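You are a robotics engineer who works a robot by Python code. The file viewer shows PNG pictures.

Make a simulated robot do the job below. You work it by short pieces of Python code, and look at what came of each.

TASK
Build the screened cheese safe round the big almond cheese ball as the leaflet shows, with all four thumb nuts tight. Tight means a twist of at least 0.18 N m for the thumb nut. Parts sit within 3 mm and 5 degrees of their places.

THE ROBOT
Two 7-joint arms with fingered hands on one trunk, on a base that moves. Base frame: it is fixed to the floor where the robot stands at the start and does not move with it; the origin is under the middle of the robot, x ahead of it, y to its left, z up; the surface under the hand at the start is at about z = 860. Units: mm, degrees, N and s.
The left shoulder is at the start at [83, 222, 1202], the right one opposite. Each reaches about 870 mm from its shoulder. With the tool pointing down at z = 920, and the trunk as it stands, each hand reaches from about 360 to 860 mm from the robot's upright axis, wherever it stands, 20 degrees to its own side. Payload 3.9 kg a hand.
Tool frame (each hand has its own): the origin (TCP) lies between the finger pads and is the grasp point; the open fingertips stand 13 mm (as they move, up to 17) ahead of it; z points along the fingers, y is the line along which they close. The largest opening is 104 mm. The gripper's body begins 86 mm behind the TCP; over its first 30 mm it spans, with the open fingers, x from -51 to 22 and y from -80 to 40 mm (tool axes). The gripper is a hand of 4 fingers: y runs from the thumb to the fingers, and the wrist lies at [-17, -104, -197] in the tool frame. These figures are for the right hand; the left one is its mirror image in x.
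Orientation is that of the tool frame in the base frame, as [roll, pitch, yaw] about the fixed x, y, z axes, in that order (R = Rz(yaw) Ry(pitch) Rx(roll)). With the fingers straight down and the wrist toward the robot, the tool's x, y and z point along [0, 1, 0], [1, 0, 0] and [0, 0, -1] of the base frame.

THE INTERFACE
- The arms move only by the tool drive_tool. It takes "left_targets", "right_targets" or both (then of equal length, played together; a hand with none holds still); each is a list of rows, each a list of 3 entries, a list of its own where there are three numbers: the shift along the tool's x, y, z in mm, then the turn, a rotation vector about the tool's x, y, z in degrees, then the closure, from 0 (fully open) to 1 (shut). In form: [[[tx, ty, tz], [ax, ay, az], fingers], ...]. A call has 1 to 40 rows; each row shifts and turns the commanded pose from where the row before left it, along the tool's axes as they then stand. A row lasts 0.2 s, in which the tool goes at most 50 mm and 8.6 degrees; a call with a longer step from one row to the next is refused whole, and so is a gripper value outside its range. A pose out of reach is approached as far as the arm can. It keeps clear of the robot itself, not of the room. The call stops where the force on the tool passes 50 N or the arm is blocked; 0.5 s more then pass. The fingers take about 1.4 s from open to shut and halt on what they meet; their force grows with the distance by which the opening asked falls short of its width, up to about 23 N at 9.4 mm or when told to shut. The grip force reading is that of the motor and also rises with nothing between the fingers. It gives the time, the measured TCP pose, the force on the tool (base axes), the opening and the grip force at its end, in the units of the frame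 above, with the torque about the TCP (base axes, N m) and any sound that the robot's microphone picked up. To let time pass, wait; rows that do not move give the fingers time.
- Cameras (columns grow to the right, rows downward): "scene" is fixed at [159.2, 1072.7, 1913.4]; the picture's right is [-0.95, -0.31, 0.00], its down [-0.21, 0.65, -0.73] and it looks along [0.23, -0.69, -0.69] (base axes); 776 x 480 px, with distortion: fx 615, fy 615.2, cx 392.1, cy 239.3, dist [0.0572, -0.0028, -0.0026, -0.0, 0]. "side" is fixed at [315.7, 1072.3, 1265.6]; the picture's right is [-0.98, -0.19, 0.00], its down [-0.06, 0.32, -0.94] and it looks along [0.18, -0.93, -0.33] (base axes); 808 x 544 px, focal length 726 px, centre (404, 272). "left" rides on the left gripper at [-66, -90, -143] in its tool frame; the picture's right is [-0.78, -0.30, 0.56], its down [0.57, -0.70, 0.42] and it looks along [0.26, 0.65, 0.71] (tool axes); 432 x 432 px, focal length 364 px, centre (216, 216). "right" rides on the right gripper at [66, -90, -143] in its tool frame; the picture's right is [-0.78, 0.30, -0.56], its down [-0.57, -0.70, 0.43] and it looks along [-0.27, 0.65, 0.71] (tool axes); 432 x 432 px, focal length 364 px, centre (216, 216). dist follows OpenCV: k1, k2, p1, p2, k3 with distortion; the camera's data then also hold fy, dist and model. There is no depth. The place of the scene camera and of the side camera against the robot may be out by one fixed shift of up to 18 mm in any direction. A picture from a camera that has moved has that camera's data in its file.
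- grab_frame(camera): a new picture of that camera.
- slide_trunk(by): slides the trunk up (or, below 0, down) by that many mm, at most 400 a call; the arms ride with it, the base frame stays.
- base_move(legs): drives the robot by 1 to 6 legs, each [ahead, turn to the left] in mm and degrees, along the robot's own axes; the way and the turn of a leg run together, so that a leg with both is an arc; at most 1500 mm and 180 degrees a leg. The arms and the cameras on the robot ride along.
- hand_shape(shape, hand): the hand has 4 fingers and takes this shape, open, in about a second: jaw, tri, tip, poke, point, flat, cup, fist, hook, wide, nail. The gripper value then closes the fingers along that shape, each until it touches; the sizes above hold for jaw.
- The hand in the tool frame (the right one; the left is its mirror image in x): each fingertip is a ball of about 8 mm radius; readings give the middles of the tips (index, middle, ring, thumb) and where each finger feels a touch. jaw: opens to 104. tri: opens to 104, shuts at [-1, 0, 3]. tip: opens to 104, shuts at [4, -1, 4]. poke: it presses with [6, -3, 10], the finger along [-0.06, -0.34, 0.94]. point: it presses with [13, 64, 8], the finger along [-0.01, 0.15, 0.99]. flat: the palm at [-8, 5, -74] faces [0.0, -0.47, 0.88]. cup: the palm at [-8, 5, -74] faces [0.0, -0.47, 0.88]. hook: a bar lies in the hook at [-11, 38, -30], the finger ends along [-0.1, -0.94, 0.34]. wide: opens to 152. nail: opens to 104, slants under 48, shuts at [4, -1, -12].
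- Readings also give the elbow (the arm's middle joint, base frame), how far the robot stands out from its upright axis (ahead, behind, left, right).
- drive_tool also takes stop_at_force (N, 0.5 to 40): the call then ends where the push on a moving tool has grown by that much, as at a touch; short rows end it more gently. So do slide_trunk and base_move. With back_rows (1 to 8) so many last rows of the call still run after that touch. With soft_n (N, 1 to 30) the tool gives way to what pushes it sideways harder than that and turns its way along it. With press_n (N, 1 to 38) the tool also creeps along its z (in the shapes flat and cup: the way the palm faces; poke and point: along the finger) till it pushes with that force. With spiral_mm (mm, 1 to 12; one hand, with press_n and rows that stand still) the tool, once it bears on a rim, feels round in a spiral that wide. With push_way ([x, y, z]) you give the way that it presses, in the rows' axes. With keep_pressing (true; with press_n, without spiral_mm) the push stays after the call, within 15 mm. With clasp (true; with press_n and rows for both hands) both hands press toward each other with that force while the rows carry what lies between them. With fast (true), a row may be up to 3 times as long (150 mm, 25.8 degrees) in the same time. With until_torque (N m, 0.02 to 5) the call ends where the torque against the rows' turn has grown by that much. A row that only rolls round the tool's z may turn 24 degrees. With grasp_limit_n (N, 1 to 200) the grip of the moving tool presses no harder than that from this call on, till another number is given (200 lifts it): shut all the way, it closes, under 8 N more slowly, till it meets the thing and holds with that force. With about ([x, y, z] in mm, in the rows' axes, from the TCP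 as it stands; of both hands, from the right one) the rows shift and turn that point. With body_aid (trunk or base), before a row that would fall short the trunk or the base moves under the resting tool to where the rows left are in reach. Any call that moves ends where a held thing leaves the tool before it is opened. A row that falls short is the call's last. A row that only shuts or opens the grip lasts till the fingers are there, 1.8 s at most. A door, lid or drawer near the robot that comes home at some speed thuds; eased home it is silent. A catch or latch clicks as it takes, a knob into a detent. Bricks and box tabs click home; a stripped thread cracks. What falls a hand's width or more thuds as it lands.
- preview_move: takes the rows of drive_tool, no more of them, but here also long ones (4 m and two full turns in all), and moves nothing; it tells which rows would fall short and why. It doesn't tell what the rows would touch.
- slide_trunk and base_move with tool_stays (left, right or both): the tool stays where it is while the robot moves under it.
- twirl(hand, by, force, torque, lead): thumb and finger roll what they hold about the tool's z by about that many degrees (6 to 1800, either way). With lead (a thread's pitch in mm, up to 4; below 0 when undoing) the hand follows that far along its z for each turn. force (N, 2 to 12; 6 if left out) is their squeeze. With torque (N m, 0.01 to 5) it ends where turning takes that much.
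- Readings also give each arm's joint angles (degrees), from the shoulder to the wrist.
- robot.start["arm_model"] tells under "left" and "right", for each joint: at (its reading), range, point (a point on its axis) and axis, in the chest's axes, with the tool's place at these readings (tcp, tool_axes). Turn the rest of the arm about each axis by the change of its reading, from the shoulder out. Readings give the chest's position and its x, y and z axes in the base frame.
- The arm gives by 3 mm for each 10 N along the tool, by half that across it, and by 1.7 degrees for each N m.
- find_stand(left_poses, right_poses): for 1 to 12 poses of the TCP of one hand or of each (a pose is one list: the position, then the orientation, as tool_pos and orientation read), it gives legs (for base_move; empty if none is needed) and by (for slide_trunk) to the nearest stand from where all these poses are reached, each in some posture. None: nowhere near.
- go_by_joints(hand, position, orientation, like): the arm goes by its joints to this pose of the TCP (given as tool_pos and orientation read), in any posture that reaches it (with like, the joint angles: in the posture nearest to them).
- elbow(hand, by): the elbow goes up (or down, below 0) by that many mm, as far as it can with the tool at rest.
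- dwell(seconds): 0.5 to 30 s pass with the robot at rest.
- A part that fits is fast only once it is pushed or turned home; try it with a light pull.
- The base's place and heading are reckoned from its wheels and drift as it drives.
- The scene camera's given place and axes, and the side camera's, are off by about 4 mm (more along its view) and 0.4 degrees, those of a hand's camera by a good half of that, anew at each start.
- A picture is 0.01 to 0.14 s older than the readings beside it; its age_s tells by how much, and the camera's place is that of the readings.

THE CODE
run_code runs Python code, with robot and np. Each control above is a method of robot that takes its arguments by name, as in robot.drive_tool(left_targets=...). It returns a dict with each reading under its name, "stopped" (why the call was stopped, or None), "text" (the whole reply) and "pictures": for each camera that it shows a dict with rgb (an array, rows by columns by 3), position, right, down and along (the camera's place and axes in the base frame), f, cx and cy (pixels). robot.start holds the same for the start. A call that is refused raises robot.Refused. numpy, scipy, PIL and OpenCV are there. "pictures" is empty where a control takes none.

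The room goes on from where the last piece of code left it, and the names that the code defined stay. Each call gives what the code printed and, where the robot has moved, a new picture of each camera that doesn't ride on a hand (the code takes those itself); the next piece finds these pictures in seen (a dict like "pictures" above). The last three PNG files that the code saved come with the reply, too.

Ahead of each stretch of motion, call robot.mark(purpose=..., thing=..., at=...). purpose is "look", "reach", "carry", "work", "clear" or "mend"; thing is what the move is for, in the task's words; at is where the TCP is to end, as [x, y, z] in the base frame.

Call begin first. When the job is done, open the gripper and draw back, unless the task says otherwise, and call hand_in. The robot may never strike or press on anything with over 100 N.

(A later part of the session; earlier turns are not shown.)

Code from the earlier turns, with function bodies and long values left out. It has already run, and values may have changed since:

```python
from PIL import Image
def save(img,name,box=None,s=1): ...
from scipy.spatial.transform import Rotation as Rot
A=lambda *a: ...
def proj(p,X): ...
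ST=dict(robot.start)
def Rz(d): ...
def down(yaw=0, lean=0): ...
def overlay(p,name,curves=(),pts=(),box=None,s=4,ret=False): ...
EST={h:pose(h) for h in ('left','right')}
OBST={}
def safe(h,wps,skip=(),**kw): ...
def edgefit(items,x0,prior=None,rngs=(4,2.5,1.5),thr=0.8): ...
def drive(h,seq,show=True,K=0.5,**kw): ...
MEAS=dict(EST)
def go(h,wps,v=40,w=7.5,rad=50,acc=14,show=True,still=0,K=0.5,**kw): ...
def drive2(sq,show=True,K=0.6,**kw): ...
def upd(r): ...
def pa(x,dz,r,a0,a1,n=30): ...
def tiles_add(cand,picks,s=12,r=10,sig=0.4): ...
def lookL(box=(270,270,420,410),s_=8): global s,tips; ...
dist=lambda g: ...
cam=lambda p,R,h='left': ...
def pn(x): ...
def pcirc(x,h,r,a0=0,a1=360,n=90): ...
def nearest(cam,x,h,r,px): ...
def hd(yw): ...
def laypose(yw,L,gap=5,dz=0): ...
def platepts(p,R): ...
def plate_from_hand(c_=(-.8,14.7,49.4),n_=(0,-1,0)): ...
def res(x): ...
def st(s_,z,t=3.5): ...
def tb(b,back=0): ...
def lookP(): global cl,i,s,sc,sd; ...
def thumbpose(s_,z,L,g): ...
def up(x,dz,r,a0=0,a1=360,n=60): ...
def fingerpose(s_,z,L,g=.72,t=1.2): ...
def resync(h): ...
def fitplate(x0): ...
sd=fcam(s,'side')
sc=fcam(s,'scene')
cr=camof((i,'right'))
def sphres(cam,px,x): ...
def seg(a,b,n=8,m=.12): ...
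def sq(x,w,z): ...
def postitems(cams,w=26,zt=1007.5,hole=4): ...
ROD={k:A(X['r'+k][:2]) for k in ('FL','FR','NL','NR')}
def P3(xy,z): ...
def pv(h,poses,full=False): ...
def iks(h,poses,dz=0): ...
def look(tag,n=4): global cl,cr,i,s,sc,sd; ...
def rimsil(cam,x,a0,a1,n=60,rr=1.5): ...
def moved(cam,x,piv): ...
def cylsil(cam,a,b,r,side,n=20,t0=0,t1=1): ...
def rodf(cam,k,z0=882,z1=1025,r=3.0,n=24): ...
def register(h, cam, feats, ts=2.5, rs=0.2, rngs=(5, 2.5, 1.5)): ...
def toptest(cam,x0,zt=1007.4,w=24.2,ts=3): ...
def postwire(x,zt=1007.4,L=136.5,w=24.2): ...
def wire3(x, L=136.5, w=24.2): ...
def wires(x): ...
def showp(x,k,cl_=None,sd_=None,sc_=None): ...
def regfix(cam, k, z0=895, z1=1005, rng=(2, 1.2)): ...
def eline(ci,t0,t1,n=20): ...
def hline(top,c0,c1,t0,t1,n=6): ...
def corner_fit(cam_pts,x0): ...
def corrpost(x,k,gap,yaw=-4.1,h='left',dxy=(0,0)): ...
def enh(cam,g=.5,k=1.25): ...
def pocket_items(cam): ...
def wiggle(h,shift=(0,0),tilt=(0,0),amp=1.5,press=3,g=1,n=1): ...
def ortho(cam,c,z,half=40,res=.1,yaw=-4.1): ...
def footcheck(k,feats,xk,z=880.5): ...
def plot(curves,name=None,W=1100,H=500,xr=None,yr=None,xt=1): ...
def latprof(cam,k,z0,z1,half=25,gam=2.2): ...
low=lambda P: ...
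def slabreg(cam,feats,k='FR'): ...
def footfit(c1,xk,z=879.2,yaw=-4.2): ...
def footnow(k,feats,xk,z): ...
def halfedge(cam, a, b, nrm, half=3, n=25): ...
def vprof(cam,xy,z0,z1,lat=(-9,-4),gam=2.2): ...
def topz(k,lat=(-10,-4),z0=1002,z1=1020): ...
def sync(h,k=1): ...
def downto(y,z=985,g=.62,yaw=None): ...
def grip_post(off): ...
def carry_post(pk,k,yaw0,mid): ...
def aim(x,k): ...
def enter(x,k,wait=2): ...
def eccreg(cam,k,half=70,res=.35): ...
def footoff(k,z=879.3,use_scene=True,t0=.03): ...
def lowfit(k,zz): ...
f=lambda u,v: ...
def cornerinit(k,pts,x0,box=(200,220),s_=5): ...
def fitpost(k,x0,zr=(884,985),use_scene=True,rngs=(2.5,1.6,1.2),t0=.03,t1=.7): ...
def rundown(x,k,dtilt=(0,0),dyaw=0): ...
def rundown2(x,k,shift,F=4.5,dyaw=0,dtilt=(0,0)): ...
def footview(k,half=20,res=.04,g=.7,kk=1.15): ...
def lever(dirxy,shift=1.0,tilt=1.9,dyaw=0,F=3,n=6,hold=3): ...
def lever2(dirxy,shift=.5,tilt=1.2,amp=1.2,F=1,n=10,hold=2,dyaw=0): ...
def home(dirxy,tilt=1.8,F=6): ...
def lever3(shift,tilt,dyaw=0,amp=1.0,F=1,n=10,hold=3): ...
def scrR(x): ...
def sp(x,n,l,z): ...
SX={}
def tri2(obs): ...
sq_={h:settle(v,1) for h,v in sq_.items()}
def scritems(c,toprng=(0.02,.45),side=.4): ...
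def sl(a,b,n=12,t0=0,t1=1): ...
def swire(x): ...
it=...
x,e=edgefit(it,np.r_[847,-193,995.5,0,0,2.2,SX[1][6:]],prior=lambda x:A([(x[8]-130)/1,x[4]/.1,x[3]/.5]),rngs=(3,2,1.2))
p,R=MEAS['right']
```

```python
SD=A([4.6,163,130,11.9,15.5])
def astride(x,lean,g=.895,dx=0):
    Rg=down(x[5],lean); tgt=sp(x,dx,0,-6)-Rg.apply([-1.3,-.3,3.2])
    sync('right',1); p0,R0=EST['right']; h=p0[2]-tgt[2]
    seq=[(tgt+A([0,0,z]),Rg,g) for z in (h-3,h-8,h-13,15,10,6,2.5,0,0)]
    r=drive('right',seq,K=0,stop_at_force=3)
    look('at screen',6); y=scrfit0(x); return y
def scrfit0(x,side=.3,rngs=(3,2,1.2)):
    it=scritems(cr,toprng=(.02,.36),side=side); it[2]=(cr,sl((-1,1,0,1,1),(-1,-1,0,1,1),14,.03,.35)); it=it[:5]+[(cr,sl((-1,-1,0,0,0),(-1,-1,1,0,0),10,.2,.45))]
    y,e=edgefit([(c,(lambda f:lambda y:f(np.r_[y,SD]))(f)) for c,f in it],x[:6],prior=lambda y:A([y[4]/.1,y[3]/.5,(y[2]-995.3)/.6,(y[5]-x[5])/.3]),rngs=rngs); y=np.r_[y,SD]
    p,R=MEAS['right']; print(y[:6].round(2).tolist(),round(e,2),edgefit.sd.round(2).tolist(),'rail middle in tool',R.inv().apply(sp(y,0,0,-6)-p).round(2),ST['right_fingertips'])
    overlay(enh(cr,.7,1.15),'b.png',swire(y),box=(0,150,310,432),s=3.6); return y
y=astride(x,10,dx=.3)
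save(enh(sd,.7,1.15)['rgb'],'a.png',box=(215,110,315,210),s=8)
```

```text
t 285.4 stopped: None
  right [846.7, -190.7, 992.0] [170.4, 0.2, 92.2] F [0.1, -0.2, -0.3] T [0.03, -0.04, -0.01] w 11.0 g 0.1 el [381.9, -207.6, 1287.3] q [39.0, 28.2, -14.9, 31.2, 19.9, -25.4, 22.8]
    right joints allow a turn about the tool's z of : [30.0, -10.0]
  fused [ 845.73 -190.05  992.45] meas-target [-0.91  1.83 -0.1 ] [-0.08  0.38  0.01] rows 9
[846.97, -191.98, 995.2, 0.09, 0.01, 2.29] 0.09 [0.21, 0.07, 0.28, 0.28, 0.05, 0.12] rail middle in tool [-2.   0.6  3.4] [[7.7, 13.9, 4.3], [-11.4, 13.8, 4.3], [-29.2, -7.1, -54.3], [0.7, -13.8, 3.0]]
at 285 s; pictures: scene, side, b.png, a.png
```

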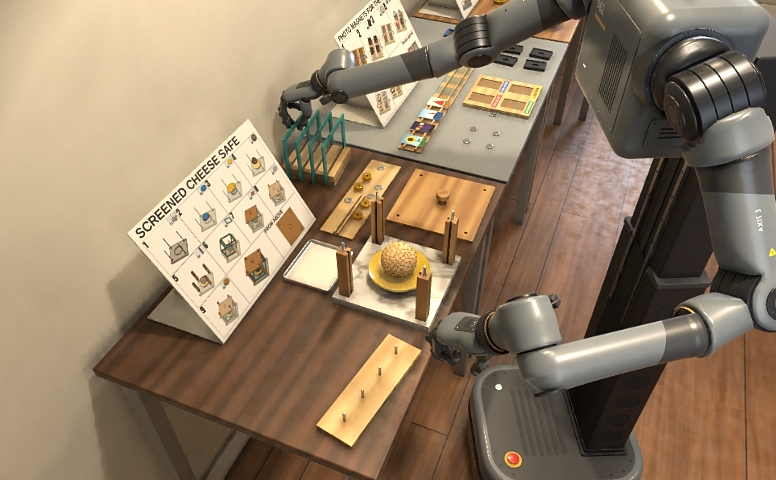

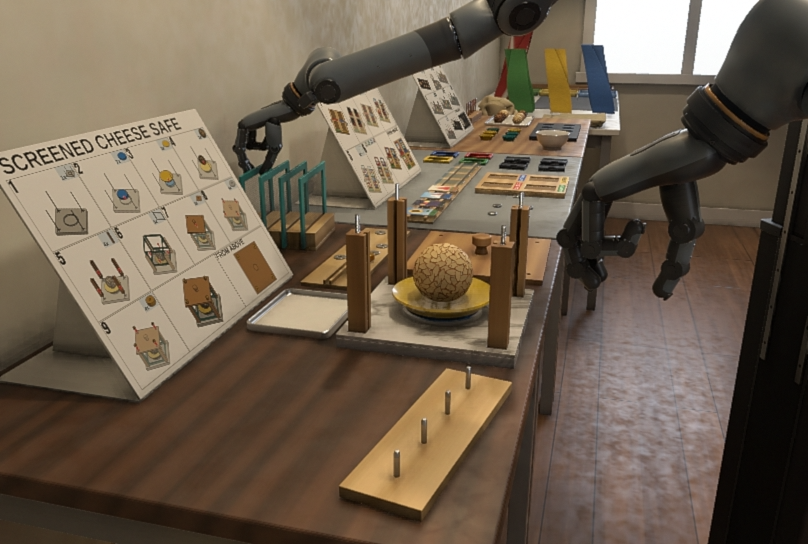

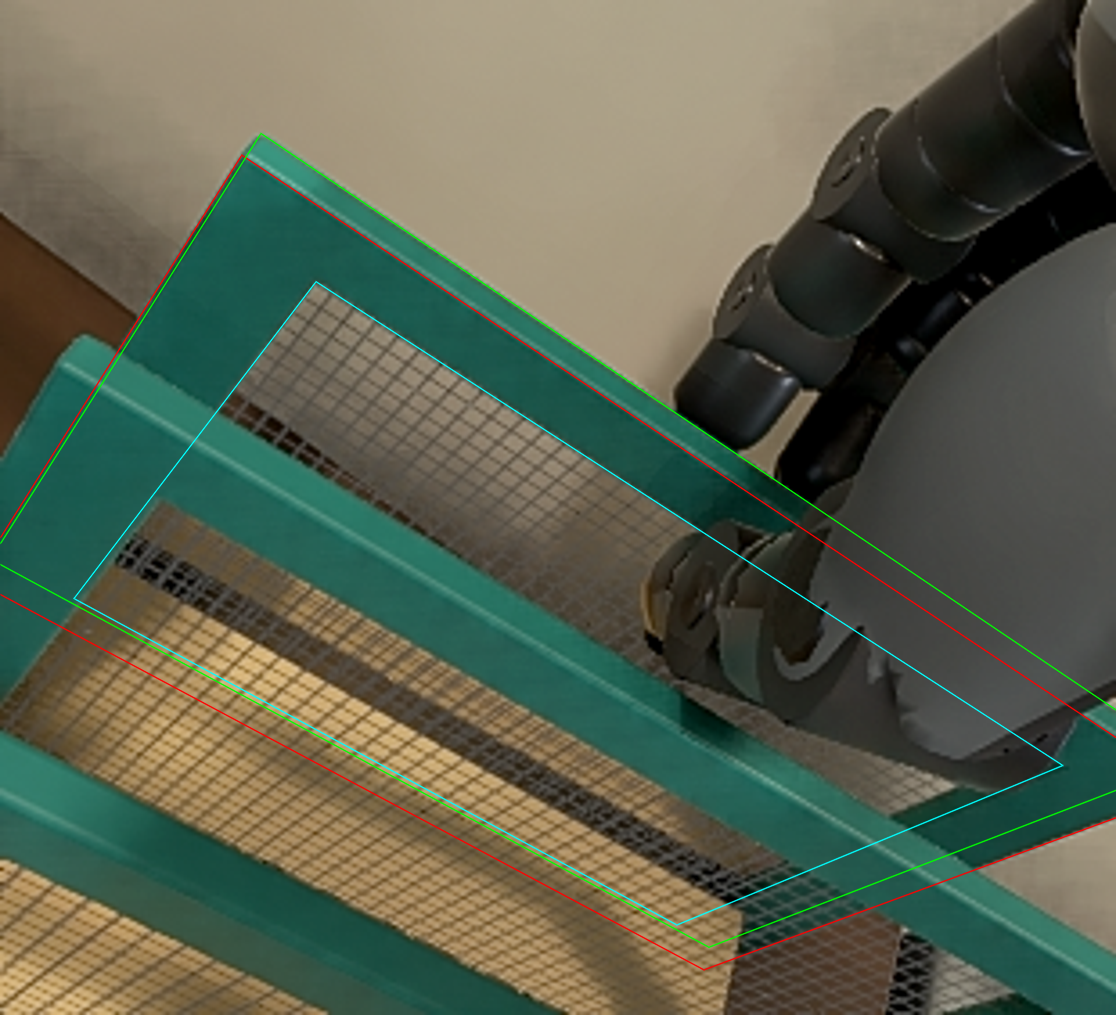

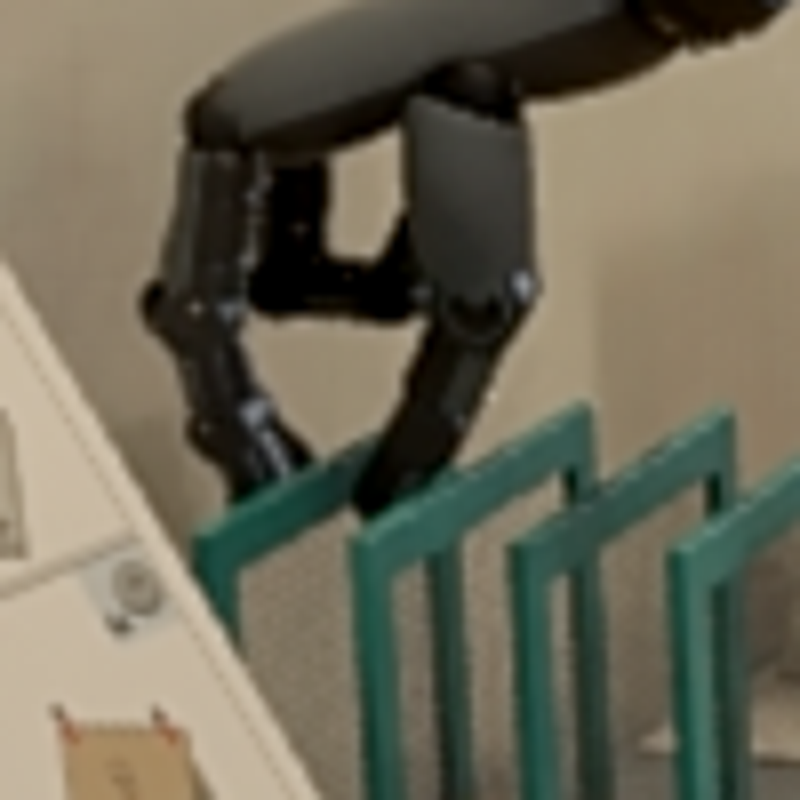

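```python
def grip_scr(y,F=16):
    p,R=MEAS['right']; o=R.inv().apply(sp(y,0,0,-6)-p); p0,R0=EST['right']; p1=p0+R0.apply([0,o[1]+.1,0])
    r=drive('right',[(p1,R0,.93),(p1,R0,1),(p1,R0,1),(p1,R0,1)],K=0,grasp_limit_n=F); print(ST['right_fingertips'])
    look('gripped',6); return scrfit0(y)
y=grip_scr(y)
```

```text
t 286.9 stopped: None
  right [846.9, -190.7, 992.5] [170.3, 0.2, 92.2] F [0.5, 0.1, -0.2] T [-0.03, 0.02, 0.02] w 2.0 g 15.7 el [381.9, -207.6, 1287.3] q [39.0, 28.2, -14.9, 31.1, 20.0, -25.4, 22.7]
    left_mean force : [-0.23, -0.11, -0.04]
    right_mean force : [-0.14, -0.16, 0.43]
    right_touch : [[6.8, 2.1, 3.1], [-11.3, 2.3, 2.8], None, [0.2, -2.5, 3.2]]
    right joints allow a turn about the tool's z of : [30.0, 0.0]
  fused [ 845.93 -190.04  992.95] meas-target [-1.39  1.81  0.27] [-0.07  0.33  0.01] rows 4
[[7.5, 6.4, 4.4], [-11.6, 7.5, 3.1], [-30.1, -7.3, -59.8], [-0.2, -9.7, 1.8]]
[846.92, -192.04, 995.7, 0.26, 0.01, 2.08] 0.12 [0.37, 0.07, 0.48, 0.53, 0.06, 0.17] rail middle in tool [-2.   0.3  3.4] [[7.5, 6.4, 4.4], [-11.6, 7.5, 3.1], [-30.1, -7.3, -59.8], [-0.2, -9.7, 1.8]]
at 287 s; pictures: scene, side, b.png
```

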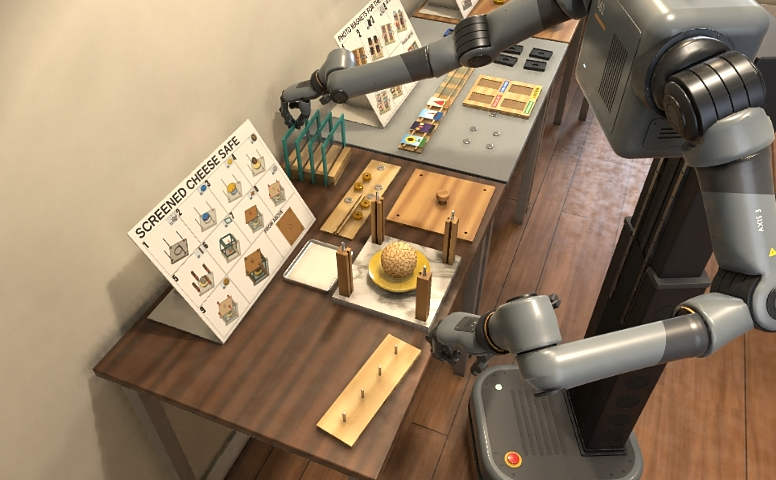

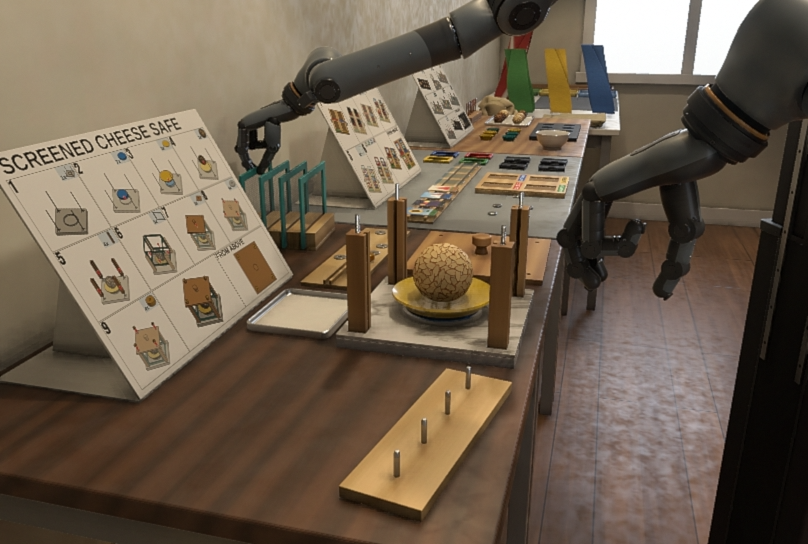

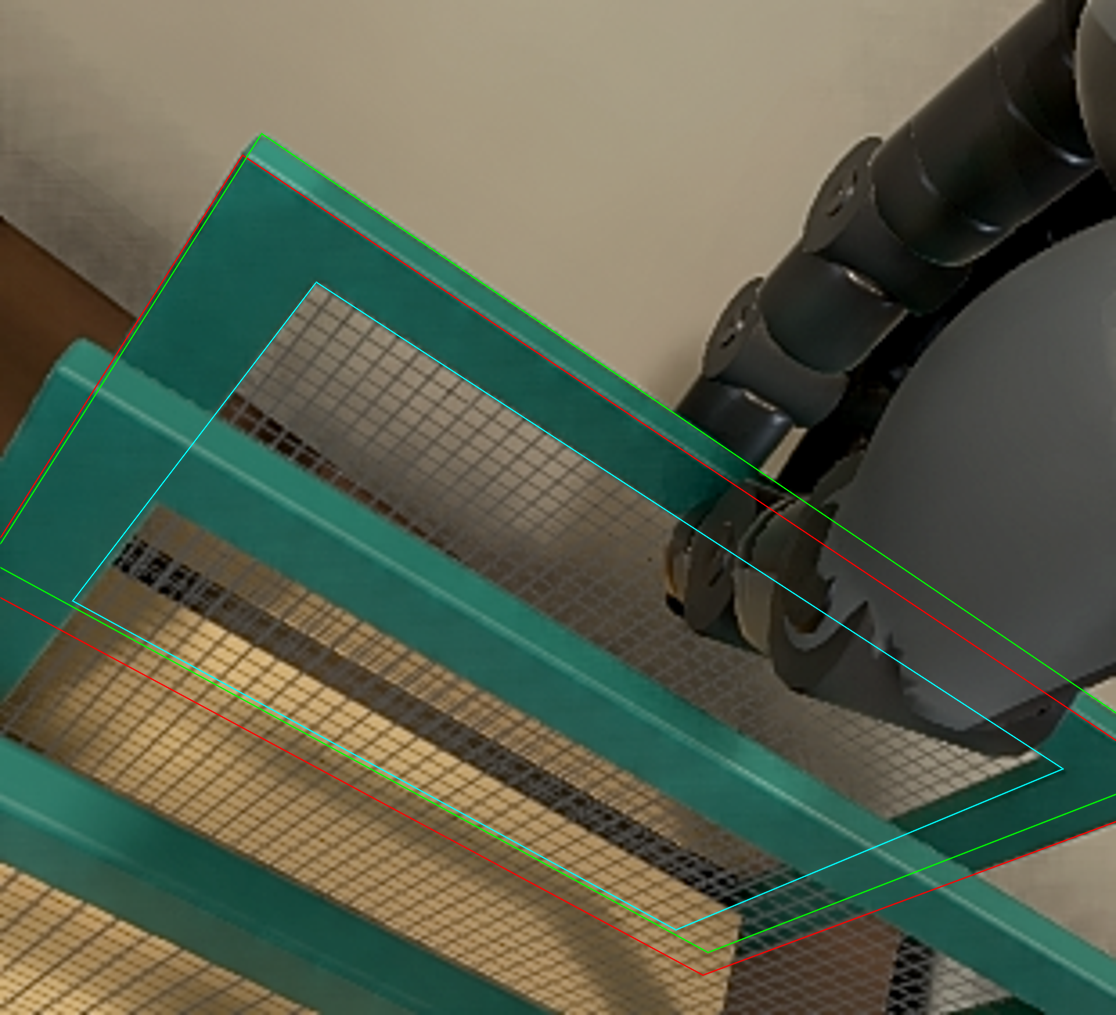

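```python
def slot(a,b,yaw):
    return (P3((A(ROD[a][:2])+A(ROD[b][:2]))/2,0),yaw,a,b)
SLOT={'F':slot('FL','FR',-4.0),'N':slot('NL','NR',-4.25),'R':slot('NR','FR',85.8),'L':slot('NL','FL',86.1)}
for kk,(c_,yw,a_,b_) in SLOT.items(): d=A(ROD[a_][:2])-A(ROD[b_][:2]); print(kk,c_,np.linalg.norm(d),np.degrees(np.arctan2(d[1],d[0]))-90)
def carry_scr(n,kk,mids,lean=6.5,zb=1040,lift=165,run=True):
    c_,yw,a_,b_=SLOT[kk]; p0,R0=EST['right']; Rf=down(yw,lean); tg=P3(c_,zb+124)-Rf.apply([-2,0,3.3])
    R1=down(2.2,lean); pv_=p0+R0.apply([0,0,3.3])
    wps=[(pv_+A([0,0,35])-R1.apply([0,0,3.3]),Rot.from_rotvec(.5*(R1*R0.inv()).as_rotvec())*R0,1),(pv_+A([0,0,lift])-R1.apply([0,0,3.3]),R1,1)]+[(A(m),down(yy,lean),1) for m,yy in mids]+[(tg+A([0,0,12]),Rf,1),(tg,Rf,1)]
    kw=dict(v=32,acc=7,rad=25,w=6.5)
    if safe('right',wps,skip=('scr%d'%n,),**kw) and run:
        robot.mark(purpose='carry',thing='screen',at=P3(c_,1007).round().tolist())
        r=go('right',wps,still=2,K=0,**kw); OBST.pop('scr%d'%n,None); look('over '+kk,10); return True
if carry_scr(1,'F',[((730,-150,1180),1)]):
    p,R=MEAS['right']; x0=np.r_[p+R.apply([-2,0,3.3])+A([0,0,6]),0,0,SLOT['F'][1],SD]
    ptops=[np.array(sq(np.r_[ROD[kk],-4.1],24,1009.5)) for kk in ROD]
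    overlay(enh(cr,.7,1.15),'b.png',swire(x0)+ptops,box=(0,130,330,432),s=3.5)
    overlay(enh(sd,.7,1.15),'a.png',swire(x0),box=(320,70,440,260),s=5.5)
```

```text
F [535.6 143.7   0. ] 180.9183324785842 -3.997228734838373
N [355.7 156.4   0. ] 179.93256247947707 -4.272515667666241
R [439.2  60.1   0. ] 180.76802851111017 85.80035489260908
L [452.2 240.1   0. ] 179.90272732926624 86.11399323248847
check ({'upper': (223, 'rodNR'), 'fore': (133, 'scr4'), 'hand': (69, 'scr3'), 'cam': (98, 'scr4')}, np.float64(0.1), array([  23.,    9.,  -43.,  104.,  -20., -100.,   67.])) every row is in reach
t 292.6 stopped: None
  right [538.8, 147.6, 1167.1] [173.6, 0.2, 85.6] F [-0.5, -0.1, 0.0] T [0.0, -0.04, 0.0] w 1.7 g 15.8 el [293.0, -152.4, 1212.0] q [25.3, 11.1, -44.3, 104.0, -16.5, -100.7, 70.3]
    left_mean force : [0.22, 0.0, 0.44]
    right_mean force : [0.14, 0.1, -0.06]
    right_touch : [[8.2, 1.9, 3.1], [-10.8, 2.1, 2.9], None, [0.9, -2.9, 3.2]]
    right joints allow a turn about the tool's z of : [30.0, -270.0]
  fused [ 538.38  148.11 1167.01] meas-target [ 2.99  2.35 -0.27] [-0.04  0.1  -0.36] rows 28
at 293 s; pictures: scene, side, b.png, a.png
```

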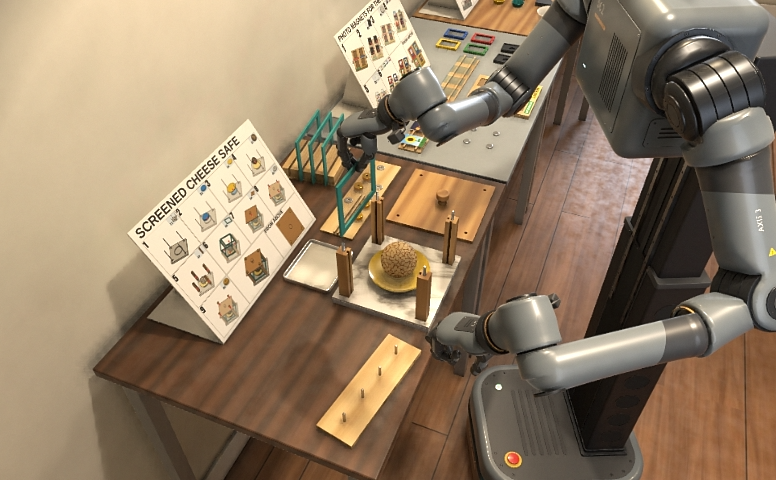

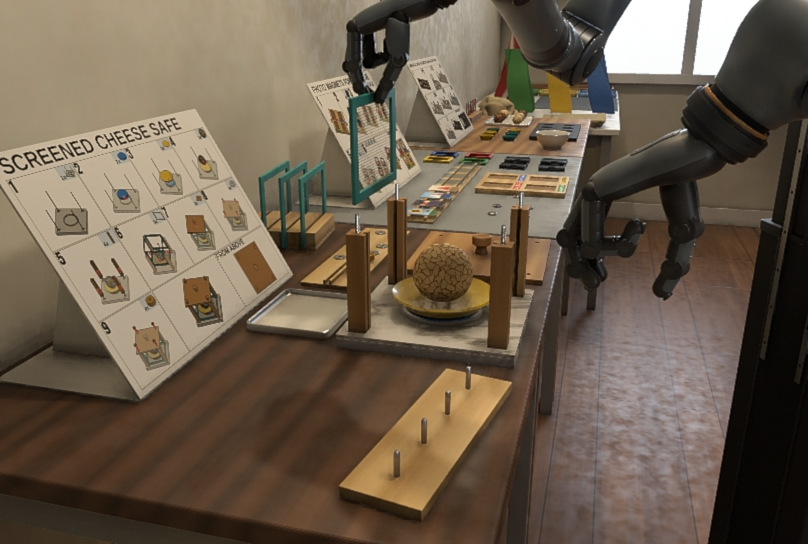

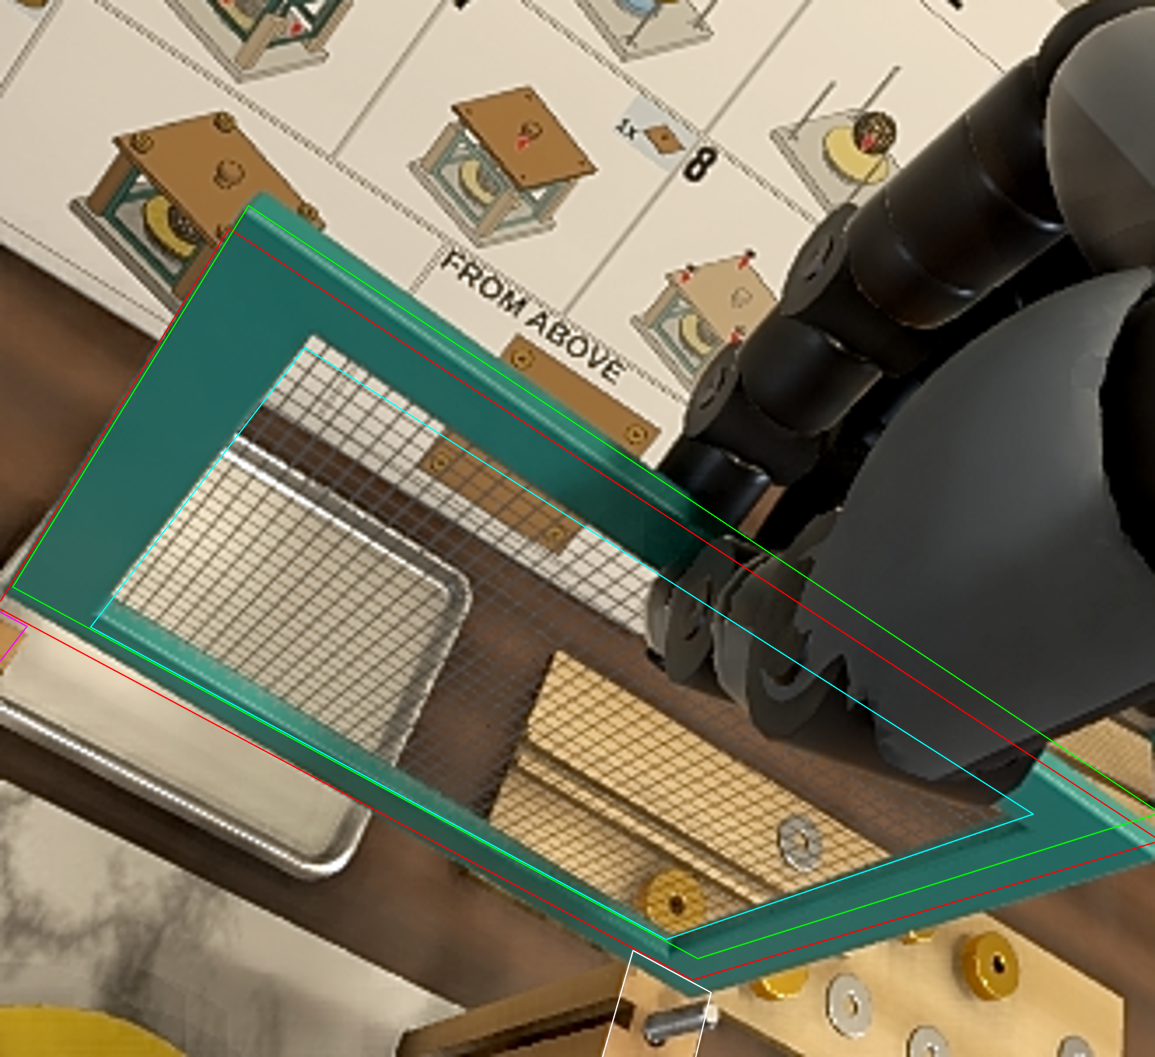

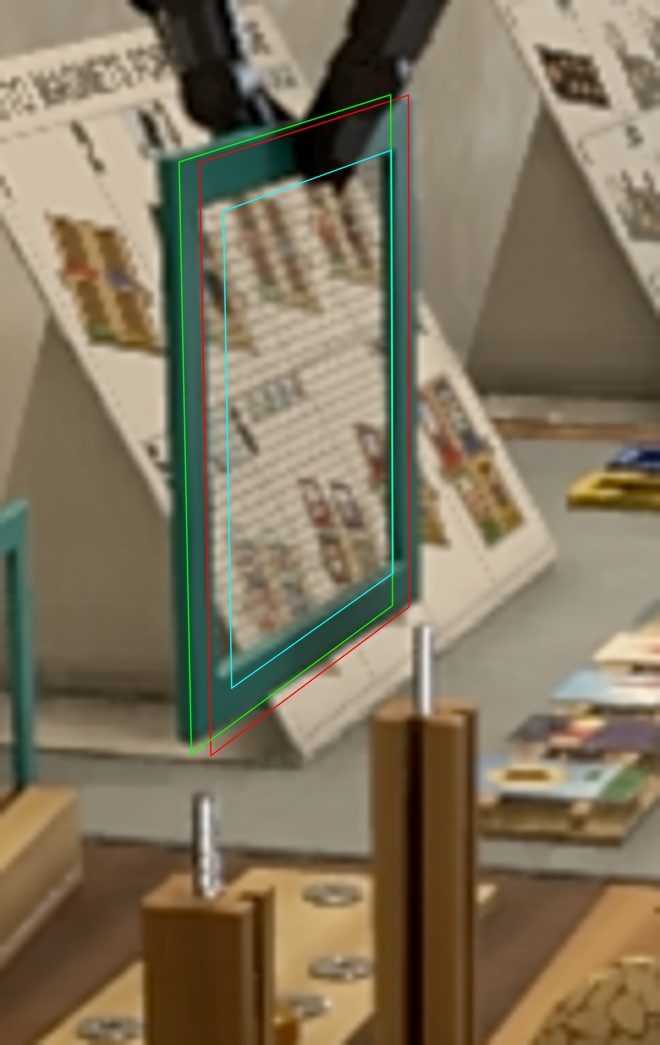

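```python
ZT=1009.5; GW=6.4; GD=5.0
def pp(q,n,l,z): return P3(q[:2],z)+n*hd(q[2])+l*hd(q[2]+90)      # post point in the slot's axes
def pseg(off,a,b,n=6,t0=0,t1=1):
    def f(x):
        q=x[off:off+3]; rb=x_rb[off]
        def g(v):
            P=pp(q,*v); w=(ZT-v[2])/(ZT-879); return P+w*(rb-P3(q[:2],0))*A([1,1,0])
        P,Q=g(a),g(b); return seg(P+(Q-P)*t0,P+(Q-P)*t1,n,0)
    return f
def pwire(q,sg):  # sg=+1: left post (groove on its -l face)
    w=11.9; return np.array([pp(q,n,l,ZT) for n,l in ((w,-sg*w),(w,sg*w),(-w,sg*w),(-w,-sg*w),(-GW/2,-sg*w),(-GW/2,-sg*(w-GD)),(GW/2,-sg*(w-GD)),(GW/2,-sg*w))])
# x: 0-5 screen, 6-10 size, 11-16 camera correction, 17-19 left post, 20-22 right post
def joint(kk,x0,itr,itf,rngs=(3,2,1.2),cs=2.0,show=True,pq=None):
    global x_rb
    c_,yw,a_,b_=SLOT[kk]; piv=MEAS['right'][0]; x_rb={17:P3(ROD[a_],0),20:P3(ROD[b_],0)}
    inv=lambda x,P:piv+Rot.from_rotvec(np.radians(x[14:17])).inv().apply(P-piv-A(x[11:14]))
    items=[(cr,(lambda f:lambda x:inv(x,f(x)))(f)) for f in itr]+itf
    if len(x0)<23: x0=np.r_[x0[:11],np.zeros(6),ROD[a_][:2],yw,ROD[b_][:2],yw]
    m=np.r_[SD,np.zeros(6),ROD[a_][:2],yw,ROD[b_][:2],yw]; sg=np.r_[.1,.25,SDH,.15,.15,[cs]*3,[.3]*3,.8,.8,2,.8,.8,2]
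    x,e=edgefit(items,x0,prior=lambda x:(x[6:]-m)/sg*.5,rngs=rngs)
    joint.res=[round(float(np.median(((proj(c,f(x))-E[0])*E[1]).sum(1))),2) for (c,f),E in zip(items,edgefit.E)]
    joint.cam=moved(cr,x[11:17],piv)
    with np.printoptions(precision=2,suppress=True):
        print('screen',x[:6],'size',x[6:11],'cam',x[11:17],'\n posts',x[17:20]-np.r_[ROD[a_][:2],0],x[20:23]-np.r_[ROD[b_][:2],0],'e',round(e,2),'\n res',joint.res)
        for nm,sg_,q in (('left',1,x[17:20]),('right',-1,x[20:23])):
            c=sp(x,0,sg_*x[7]/2,-x[8]); g=pp(q,0,-sg_*(11.9-GD),ZT); d=c-g
            print(' ',nm,'corner - groove: across %.2f, end gap %.2f, above %.2f'%(d@hd(yw),-sg_*d@hd(yw+90),d[2]))
    if show: showj(kk,x)
    return x
SDH=1.
def showj(kk,x):
    W=swire(x)[:2]+[pwire(x[17:20],1),pwire(x[20:23],-1)]; c=enh(joint.cam,.7,1.15); o=[]
    for sg_ in (1,-1):
        u=np.round(np.ravel(proj(c,sp(x,0,sg_*x[7]/2,-x[8])))); u=np.clip(u,35,432-35)
        o.append(np.vstack([overlay(c,'',w_,box=(u[0]-35,u[1]-35,u[0]+35,u[1]+35),s=8,ret=True) for w_ in (W,[])]))
    Image.fromarray(np.hstack(o)).save('b.png')
    o=[]
    for c,hw,hh,s_ in ((sd,75,80,4),(sc,50,53,6)):
        u=np.round(np.ravel(proj(c,sp(x,0,0,-90)))); o.append(overlay(enh(c,.7,1.15),'',W,box=(u[0]-hw,u[1]-hh,u[0]+hw,u[1]+hh),s=s_,ret=True)[:636])
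    Image.fromarray(np.hstack(o)).save('a.png')
def scr_r(sides=.97):
    return [sl((1,1,0,0,0),(1,-1,0,0,0),12,.02,.33),sl((-1,1,0,1,1),(-1,-1,0,1,1),12,.03,.35),sl((-1,1,0,0,0),(-1,1,1,0,0),16,.02,.9),sl((-1,1,0,1,1),(-1,1,1,1,-1),10,.03,.8),
            sl((-1,-1,0,0,0),(-1,-1,1,0,0),16,.03,sides),sl((1,-1,0,1,1),(1,-1,1,1,-1),10,.3,.9),sl((-1,1,1,0,0),(-1,-1,1,0,0),30,.05,.9),sl((1,1,1,1,-1),(1,-1,1,1,-1),16,.05,.9),sl((1,1,0,0,0),(1,-1,0,0,0),5,.86,.97)]
w=11.9
def postB_r(zlo=885): return [pseg(20,(w,w,ZT),(w,w,zlo),10,.35,.95),pseg(20,(-w,w,ZT),(-w,w,zlo),10,.3,.95),pseg(20,(GW/2,w,ZT),(GW/2,w,zlo),10,.05,.9),pseg(20,(w,w,ZT),(GW/2,w,ZT),3,.2,.8),pseg(20,(-w,w,ZT),(-GW/2,w,ZT),3,.2,.8)]
def side_FN(): 
    return [(sd,sl((1,1,0,0,0),(1,1,1,0,0),16,.03,.97)),(sd,sl((-1,-1,0,0,0),(-1,-1,1,0,0),16,.03,.97)),(sd,sl((-1,1,0,1,1),(-1,1,1,1,-1),10,.05,.9)),(sd,sl((-1,1,1,0,0),(-1,-1,1,0,0),12,.05,.95)),
            (sd,pseg(17,(w,w,ZT),(w,w,900),10,.03,.6)),(sd,pseg(17,(-w,-w,ZT),(-w,-w,900),10,.03,.6)),(sd,pseg(20,(w,w,ZT),(w,w,900),10,.03,.6)),(sd,pseg(20,(-w,-w,ZT),(-w,-w,900),10,.03,.6)),
            (sc,sl((1,1,0,0,0),(1,1,1,0,0),10,.05,.95)),(sc,sl((-1,-1,0,0,0),(-1,-1,1,0,0),10,.05,.95)),(sc,sl((-1,1,1,0,0),(-1,-1,1,0,0),12,.05,.95))]
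x1=x0.copy(); x1[0]+=1.3; x1[5]-=2.2; x1[2]+=1
xj=joint('F',x1,scr_r()+postB_r(),side_FN(),rngs=(4,3,2,1.2))
```

```text
screen [ 540.27  146.18 1169.58    0.9     0.2    -6.27] size [  4.32 163.06 127.54  12.45  15.52] cam [ 1.89 -0.03 -0.69 -0.04  0.15 -0.14] 
 posts [-0.34 -0.07 -2.09] [-0.16  0.4  -1.88] e 0.11 
 res [-0.02, 0.12, 0.07, -0.1, 0.1, -0.18, -0.08, 0.03, -0.04, -0.04, 0.07, 0.03, -0.13, -0.44, 0.05, -0.03, 0.16, -0.04, -0.05, -0.0, -0.19, 0.1, -0.12, -0.03, 0.06]
  left corner - groove: across 5.81, end gap -1.28, above 32.83
  right corner - groove: across -0.32, end gap 4.99, above 32.28
at 293 s; pictures: b.png, a.png
```

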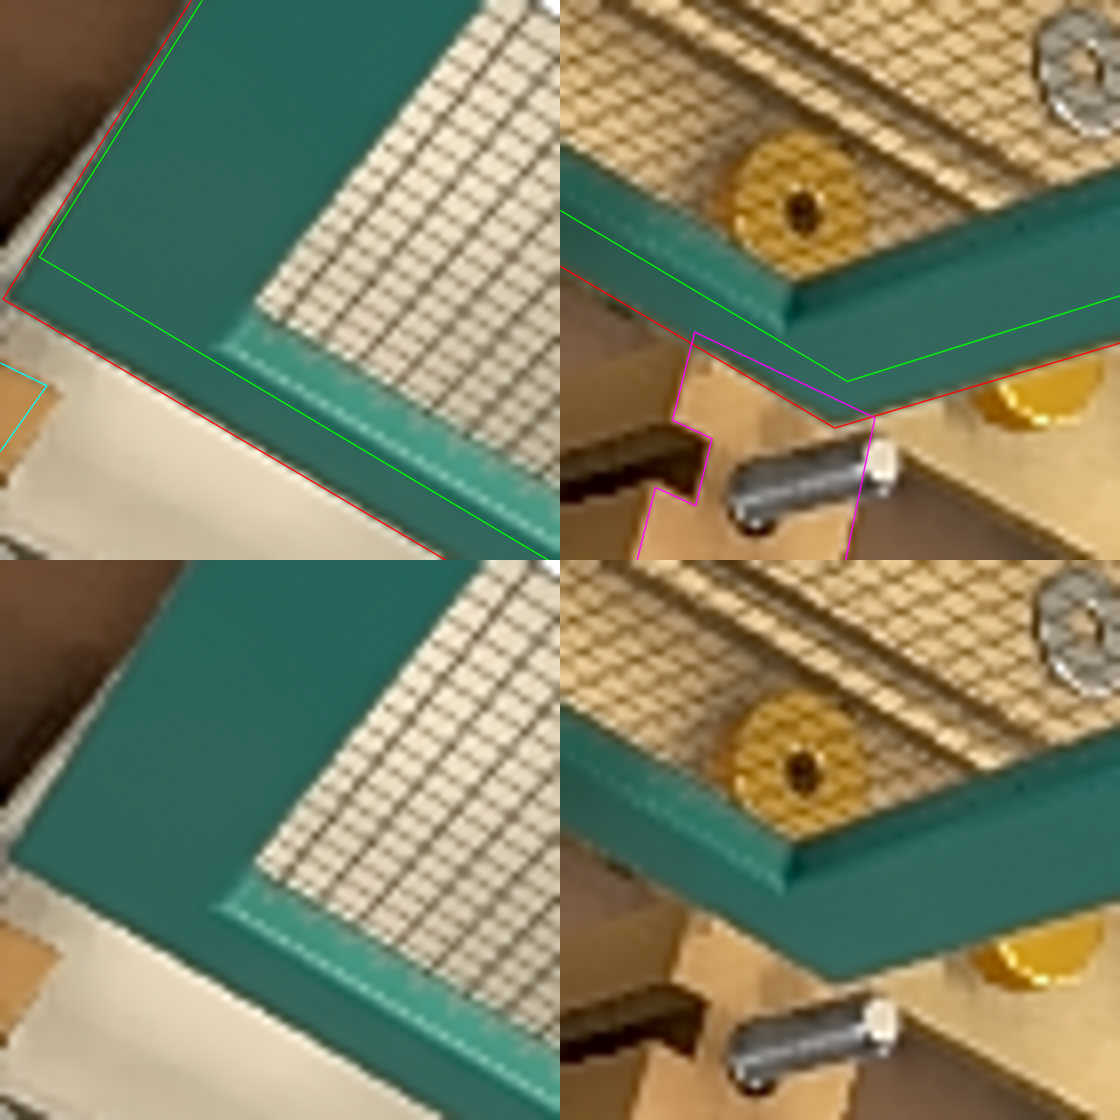

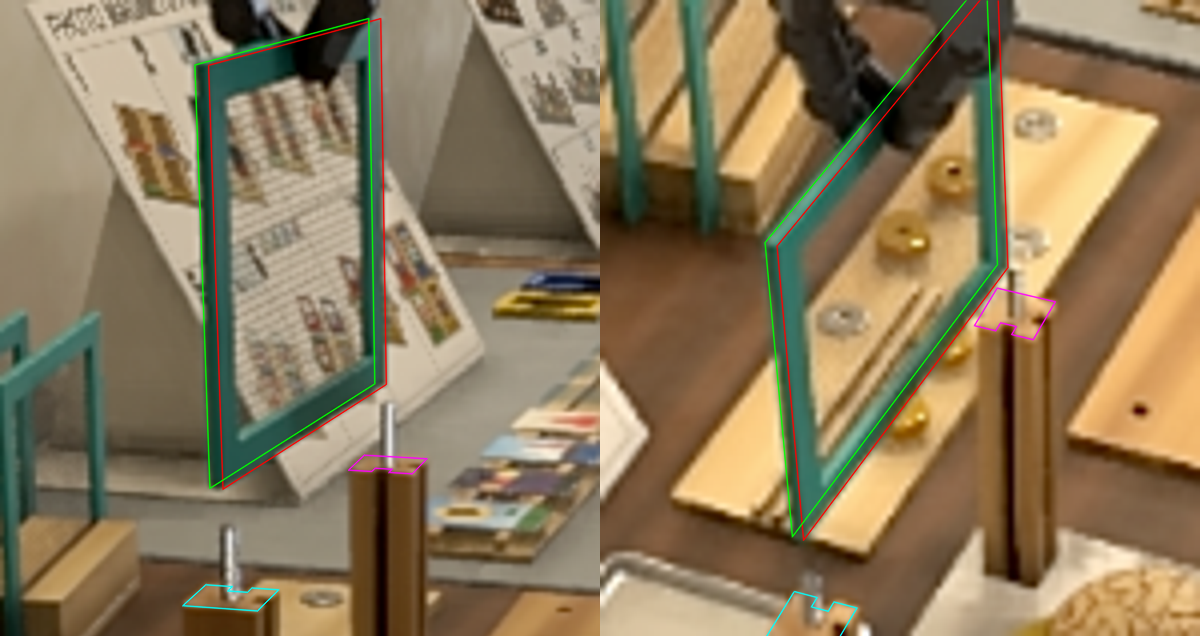

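```python
SD=A([4.4,163,127.6,12.3,15.5]); SDH=.4
def corrscr(kk,x,gap,gain=1):
    c_,yw,a_,b_=SLOT[kk]; p,R=EST['right']; pm=MEAS['right'][0]+x[11:14]
    gl,gr=pp(x[17:20],0,-(11.9-GD),ZT),pp(x[20:23],0,(11.9-GD),ZT); d=gl-gr; yaw=np.degrees(np.arctan2(d[1],d[0]))-90
    dR=Rz(yaw)*scrR(x).inv(); bot=sp(x,0,0,-x[8]); goal=(gl+gr)/2+A([0,0,gap]); newp=goal-dR.apply(bot-pm)
    xe=x.copy(); xe[:6]=np.r_[goal+A([0,0,x[8]]),0,0,yaw]
    return p+(newp-pm),dR*R,xe
def postA_r(): return [pseg(17,(w,-w,ZT),(GW/2,-w,ZT),3,.35,.85),pseg(17,(-w,-w,ZT),(-GW/2,-w,ZT),3,.15,.85)]
p1,R1,xe=corrscr('F',xj,4)
r=go('right',[(p1+A([0,0,22]),R1,1),(p1,R1,1)],v=8,w=2,acc=4,rad=3,still=2,K=0)
look('aim F',10)
xj=joint('F',xe,scr_r(.93)+postB_r(),side_FN(),rngs=(4,3,2,1.2))
```

```text
t 294.5 stopped: None
  right [532.6, 143.7, 1137.4] [172.6, 0.4, 87.9] F [-0.6, 0.8, -0.5] T [0.0, 0.02, 0.02] w 1.7 g 16.1 el [283.4, -167.5, 1208.1] q [22.0, 12.9, -46.6, 103.7, -18.1, -95.9, 71.2]
    left_mean force : [-0.43, -0.16, -0.12]
    right_mean force : [-0.16, 0.18, -0.39]
    right_touch : [[7.7, 2.4, 3.0], [-10.5, 2.0, 3.1], None, [0.3, -3.1, 2.7]]
    right joints allow a turn about the tool's z of : [40.0, -270.0]
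  fused [ 532.65  144.5  1137.81] meas-target [ 2.18  1.05 -0.92] [-0.13  0.03 -0.25] rows 8
screen [ 535.21  142.17 1140.53    0.43   -0.     -5.02] size [  4.22 163.09 127.36  12.57  15.64] cam [ 2.12 -0.87 -0.56  0.11  0.15 -0.15] 
 posts [-0.38 -0.08 -2.44] [-0.41  0.86  0.51] e 0.12 
 res [-0.04, 0.11, 0.09, -0.14, 0.07, -0.1, -0.04, 0.03, 0.02, -0.23, 0.34, 0.12, 0.8, 0.36, -0.05, 0.02, 0.24, 0.01, -0.05, -0.0, -0.07, -0.05, -0.04, -0.17, -0.06]
  left corner - groove: across 0.37, end gap 3.50, above 3.67
  right corner - groove: across -1.71, end gap -0.35, above 3.67
at 295 s; pictures: scene, side, b.png, a.png
```

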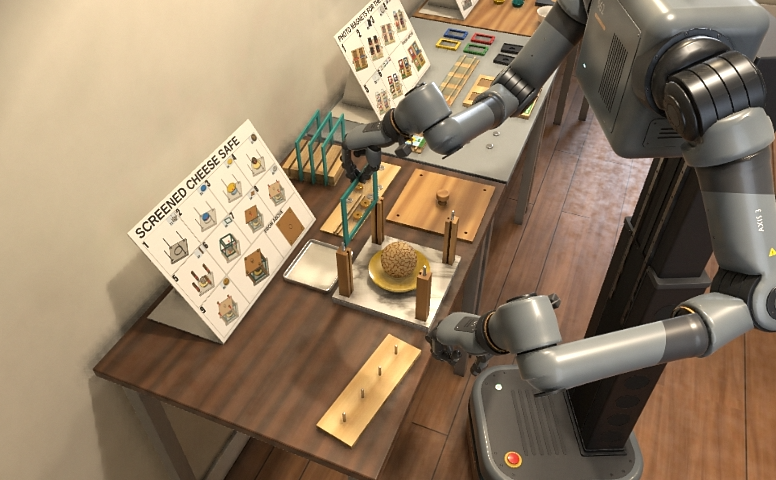

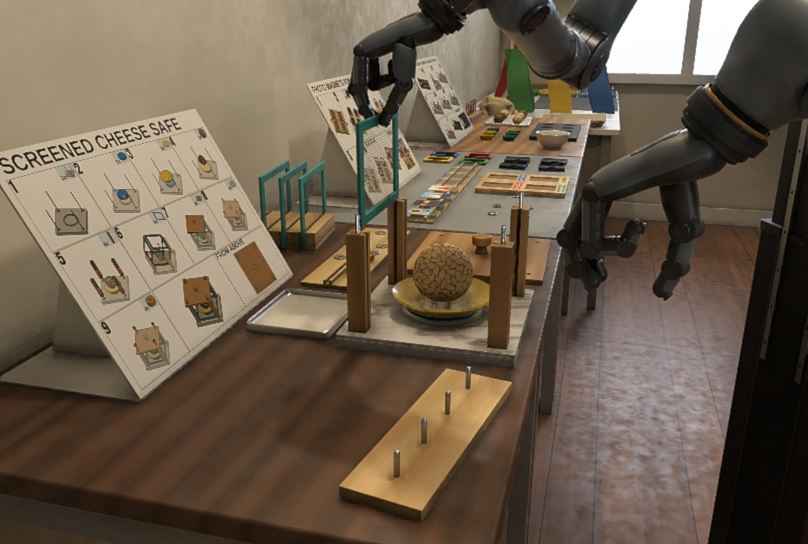

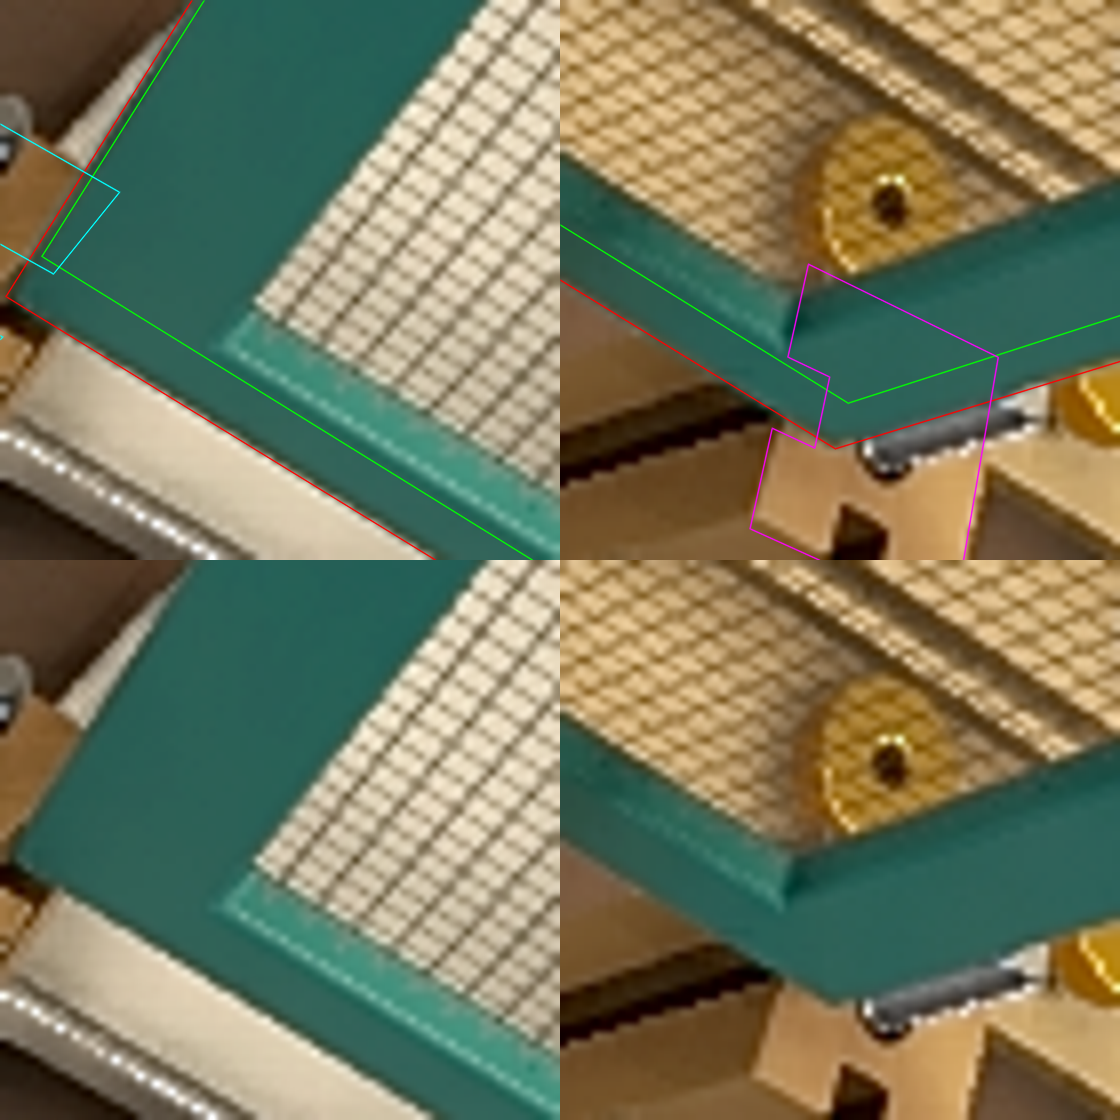

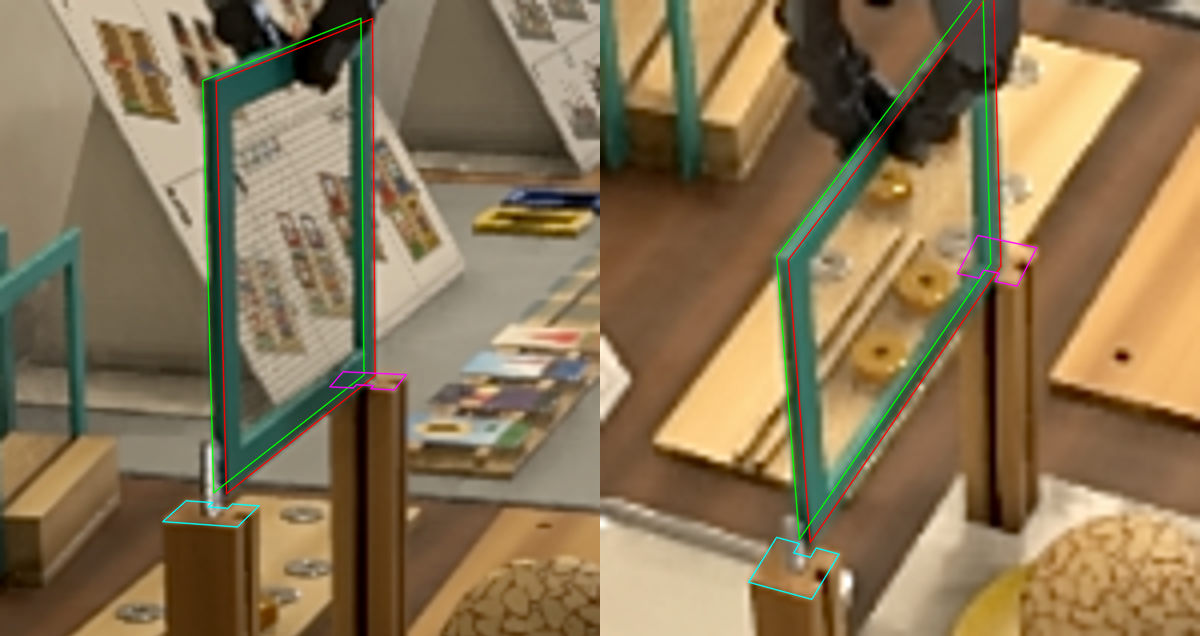

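```python
def post_low(zlo=885):
    return [pseg(20,(w,w,ZT),(w,w,zlo),10,.5,.95),pseg(20,(-w,w,ZT),(-w,w,zlo),12,.05,.9),pseg(20,(GW/2,w,ZT),(GW/2,w,zlo),10,.15,.9),pseg(20,(-GW/2,w,ZT),(-GW/2,w,zlo),10,.1,.9),
            pseg(20,(-w,w,ZT),(-GW/2,w,ZT),5,.2,.8),pseg(20,(-w,w,ZT),(-w,GW/2,ZT),4,.2,.8),pseg(20,(-w,-w,ZT),(0,-w,ZT),6,.1,.9),
            pseg(17,(w,-2,ZT),(w,3,ZT),4,0,1),pseg(17,(-w,-w,ZT),(-GW/2,-w,ZT),4,.3,.85),pseg(17,(-GW/2,-w,ZT),(-GW/2,-w+GD,ZT),3,.2,.6)]
xj=joint('F',xj,scr_r(.93)+post_low(),side_FN(),rngs=(2,1.5,1.2))
c=enh(joint.cam,.7,1.15); overlay(c,'a.png',[pwire(xj[17:20],1),pwire(xj[20:23],-1)],box=(0,250,260,432),s=4.5)
```

```text
screen [ 535.12  142.49 1140.65    0.44    0.04   -5.  ] size [  4.22 163.11 127.38  12.57  15.64] cam [ 2.01 -0.53 -0.4   0.16  0.16 -0.13] 
 posts [-0.38 -0.08 -2.5 ] [-0.12  0.42 -3.02] e 0.12 
 res [-0.05, 0.11, 0.09, -0.14, 0.07, -0.11, -0.03, 0.03, 0.02, -0.11, 0.2, -0.22, 0.33, 0.02, 0.04, 0.09, -0.05, 0.57, -0.2, -0.04, 0.03, 0.25, 0.02, -0.05, -0.0, -0.27, 0.17, -0.06, -0.17, -0.1]
  left corner - groove: across 0.22, end gap 3.06, above 3.84
  right corner - groove: across -2.57, end gap 0.45, above 3.72
at 295 s; pictures: b.png, a.png
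```

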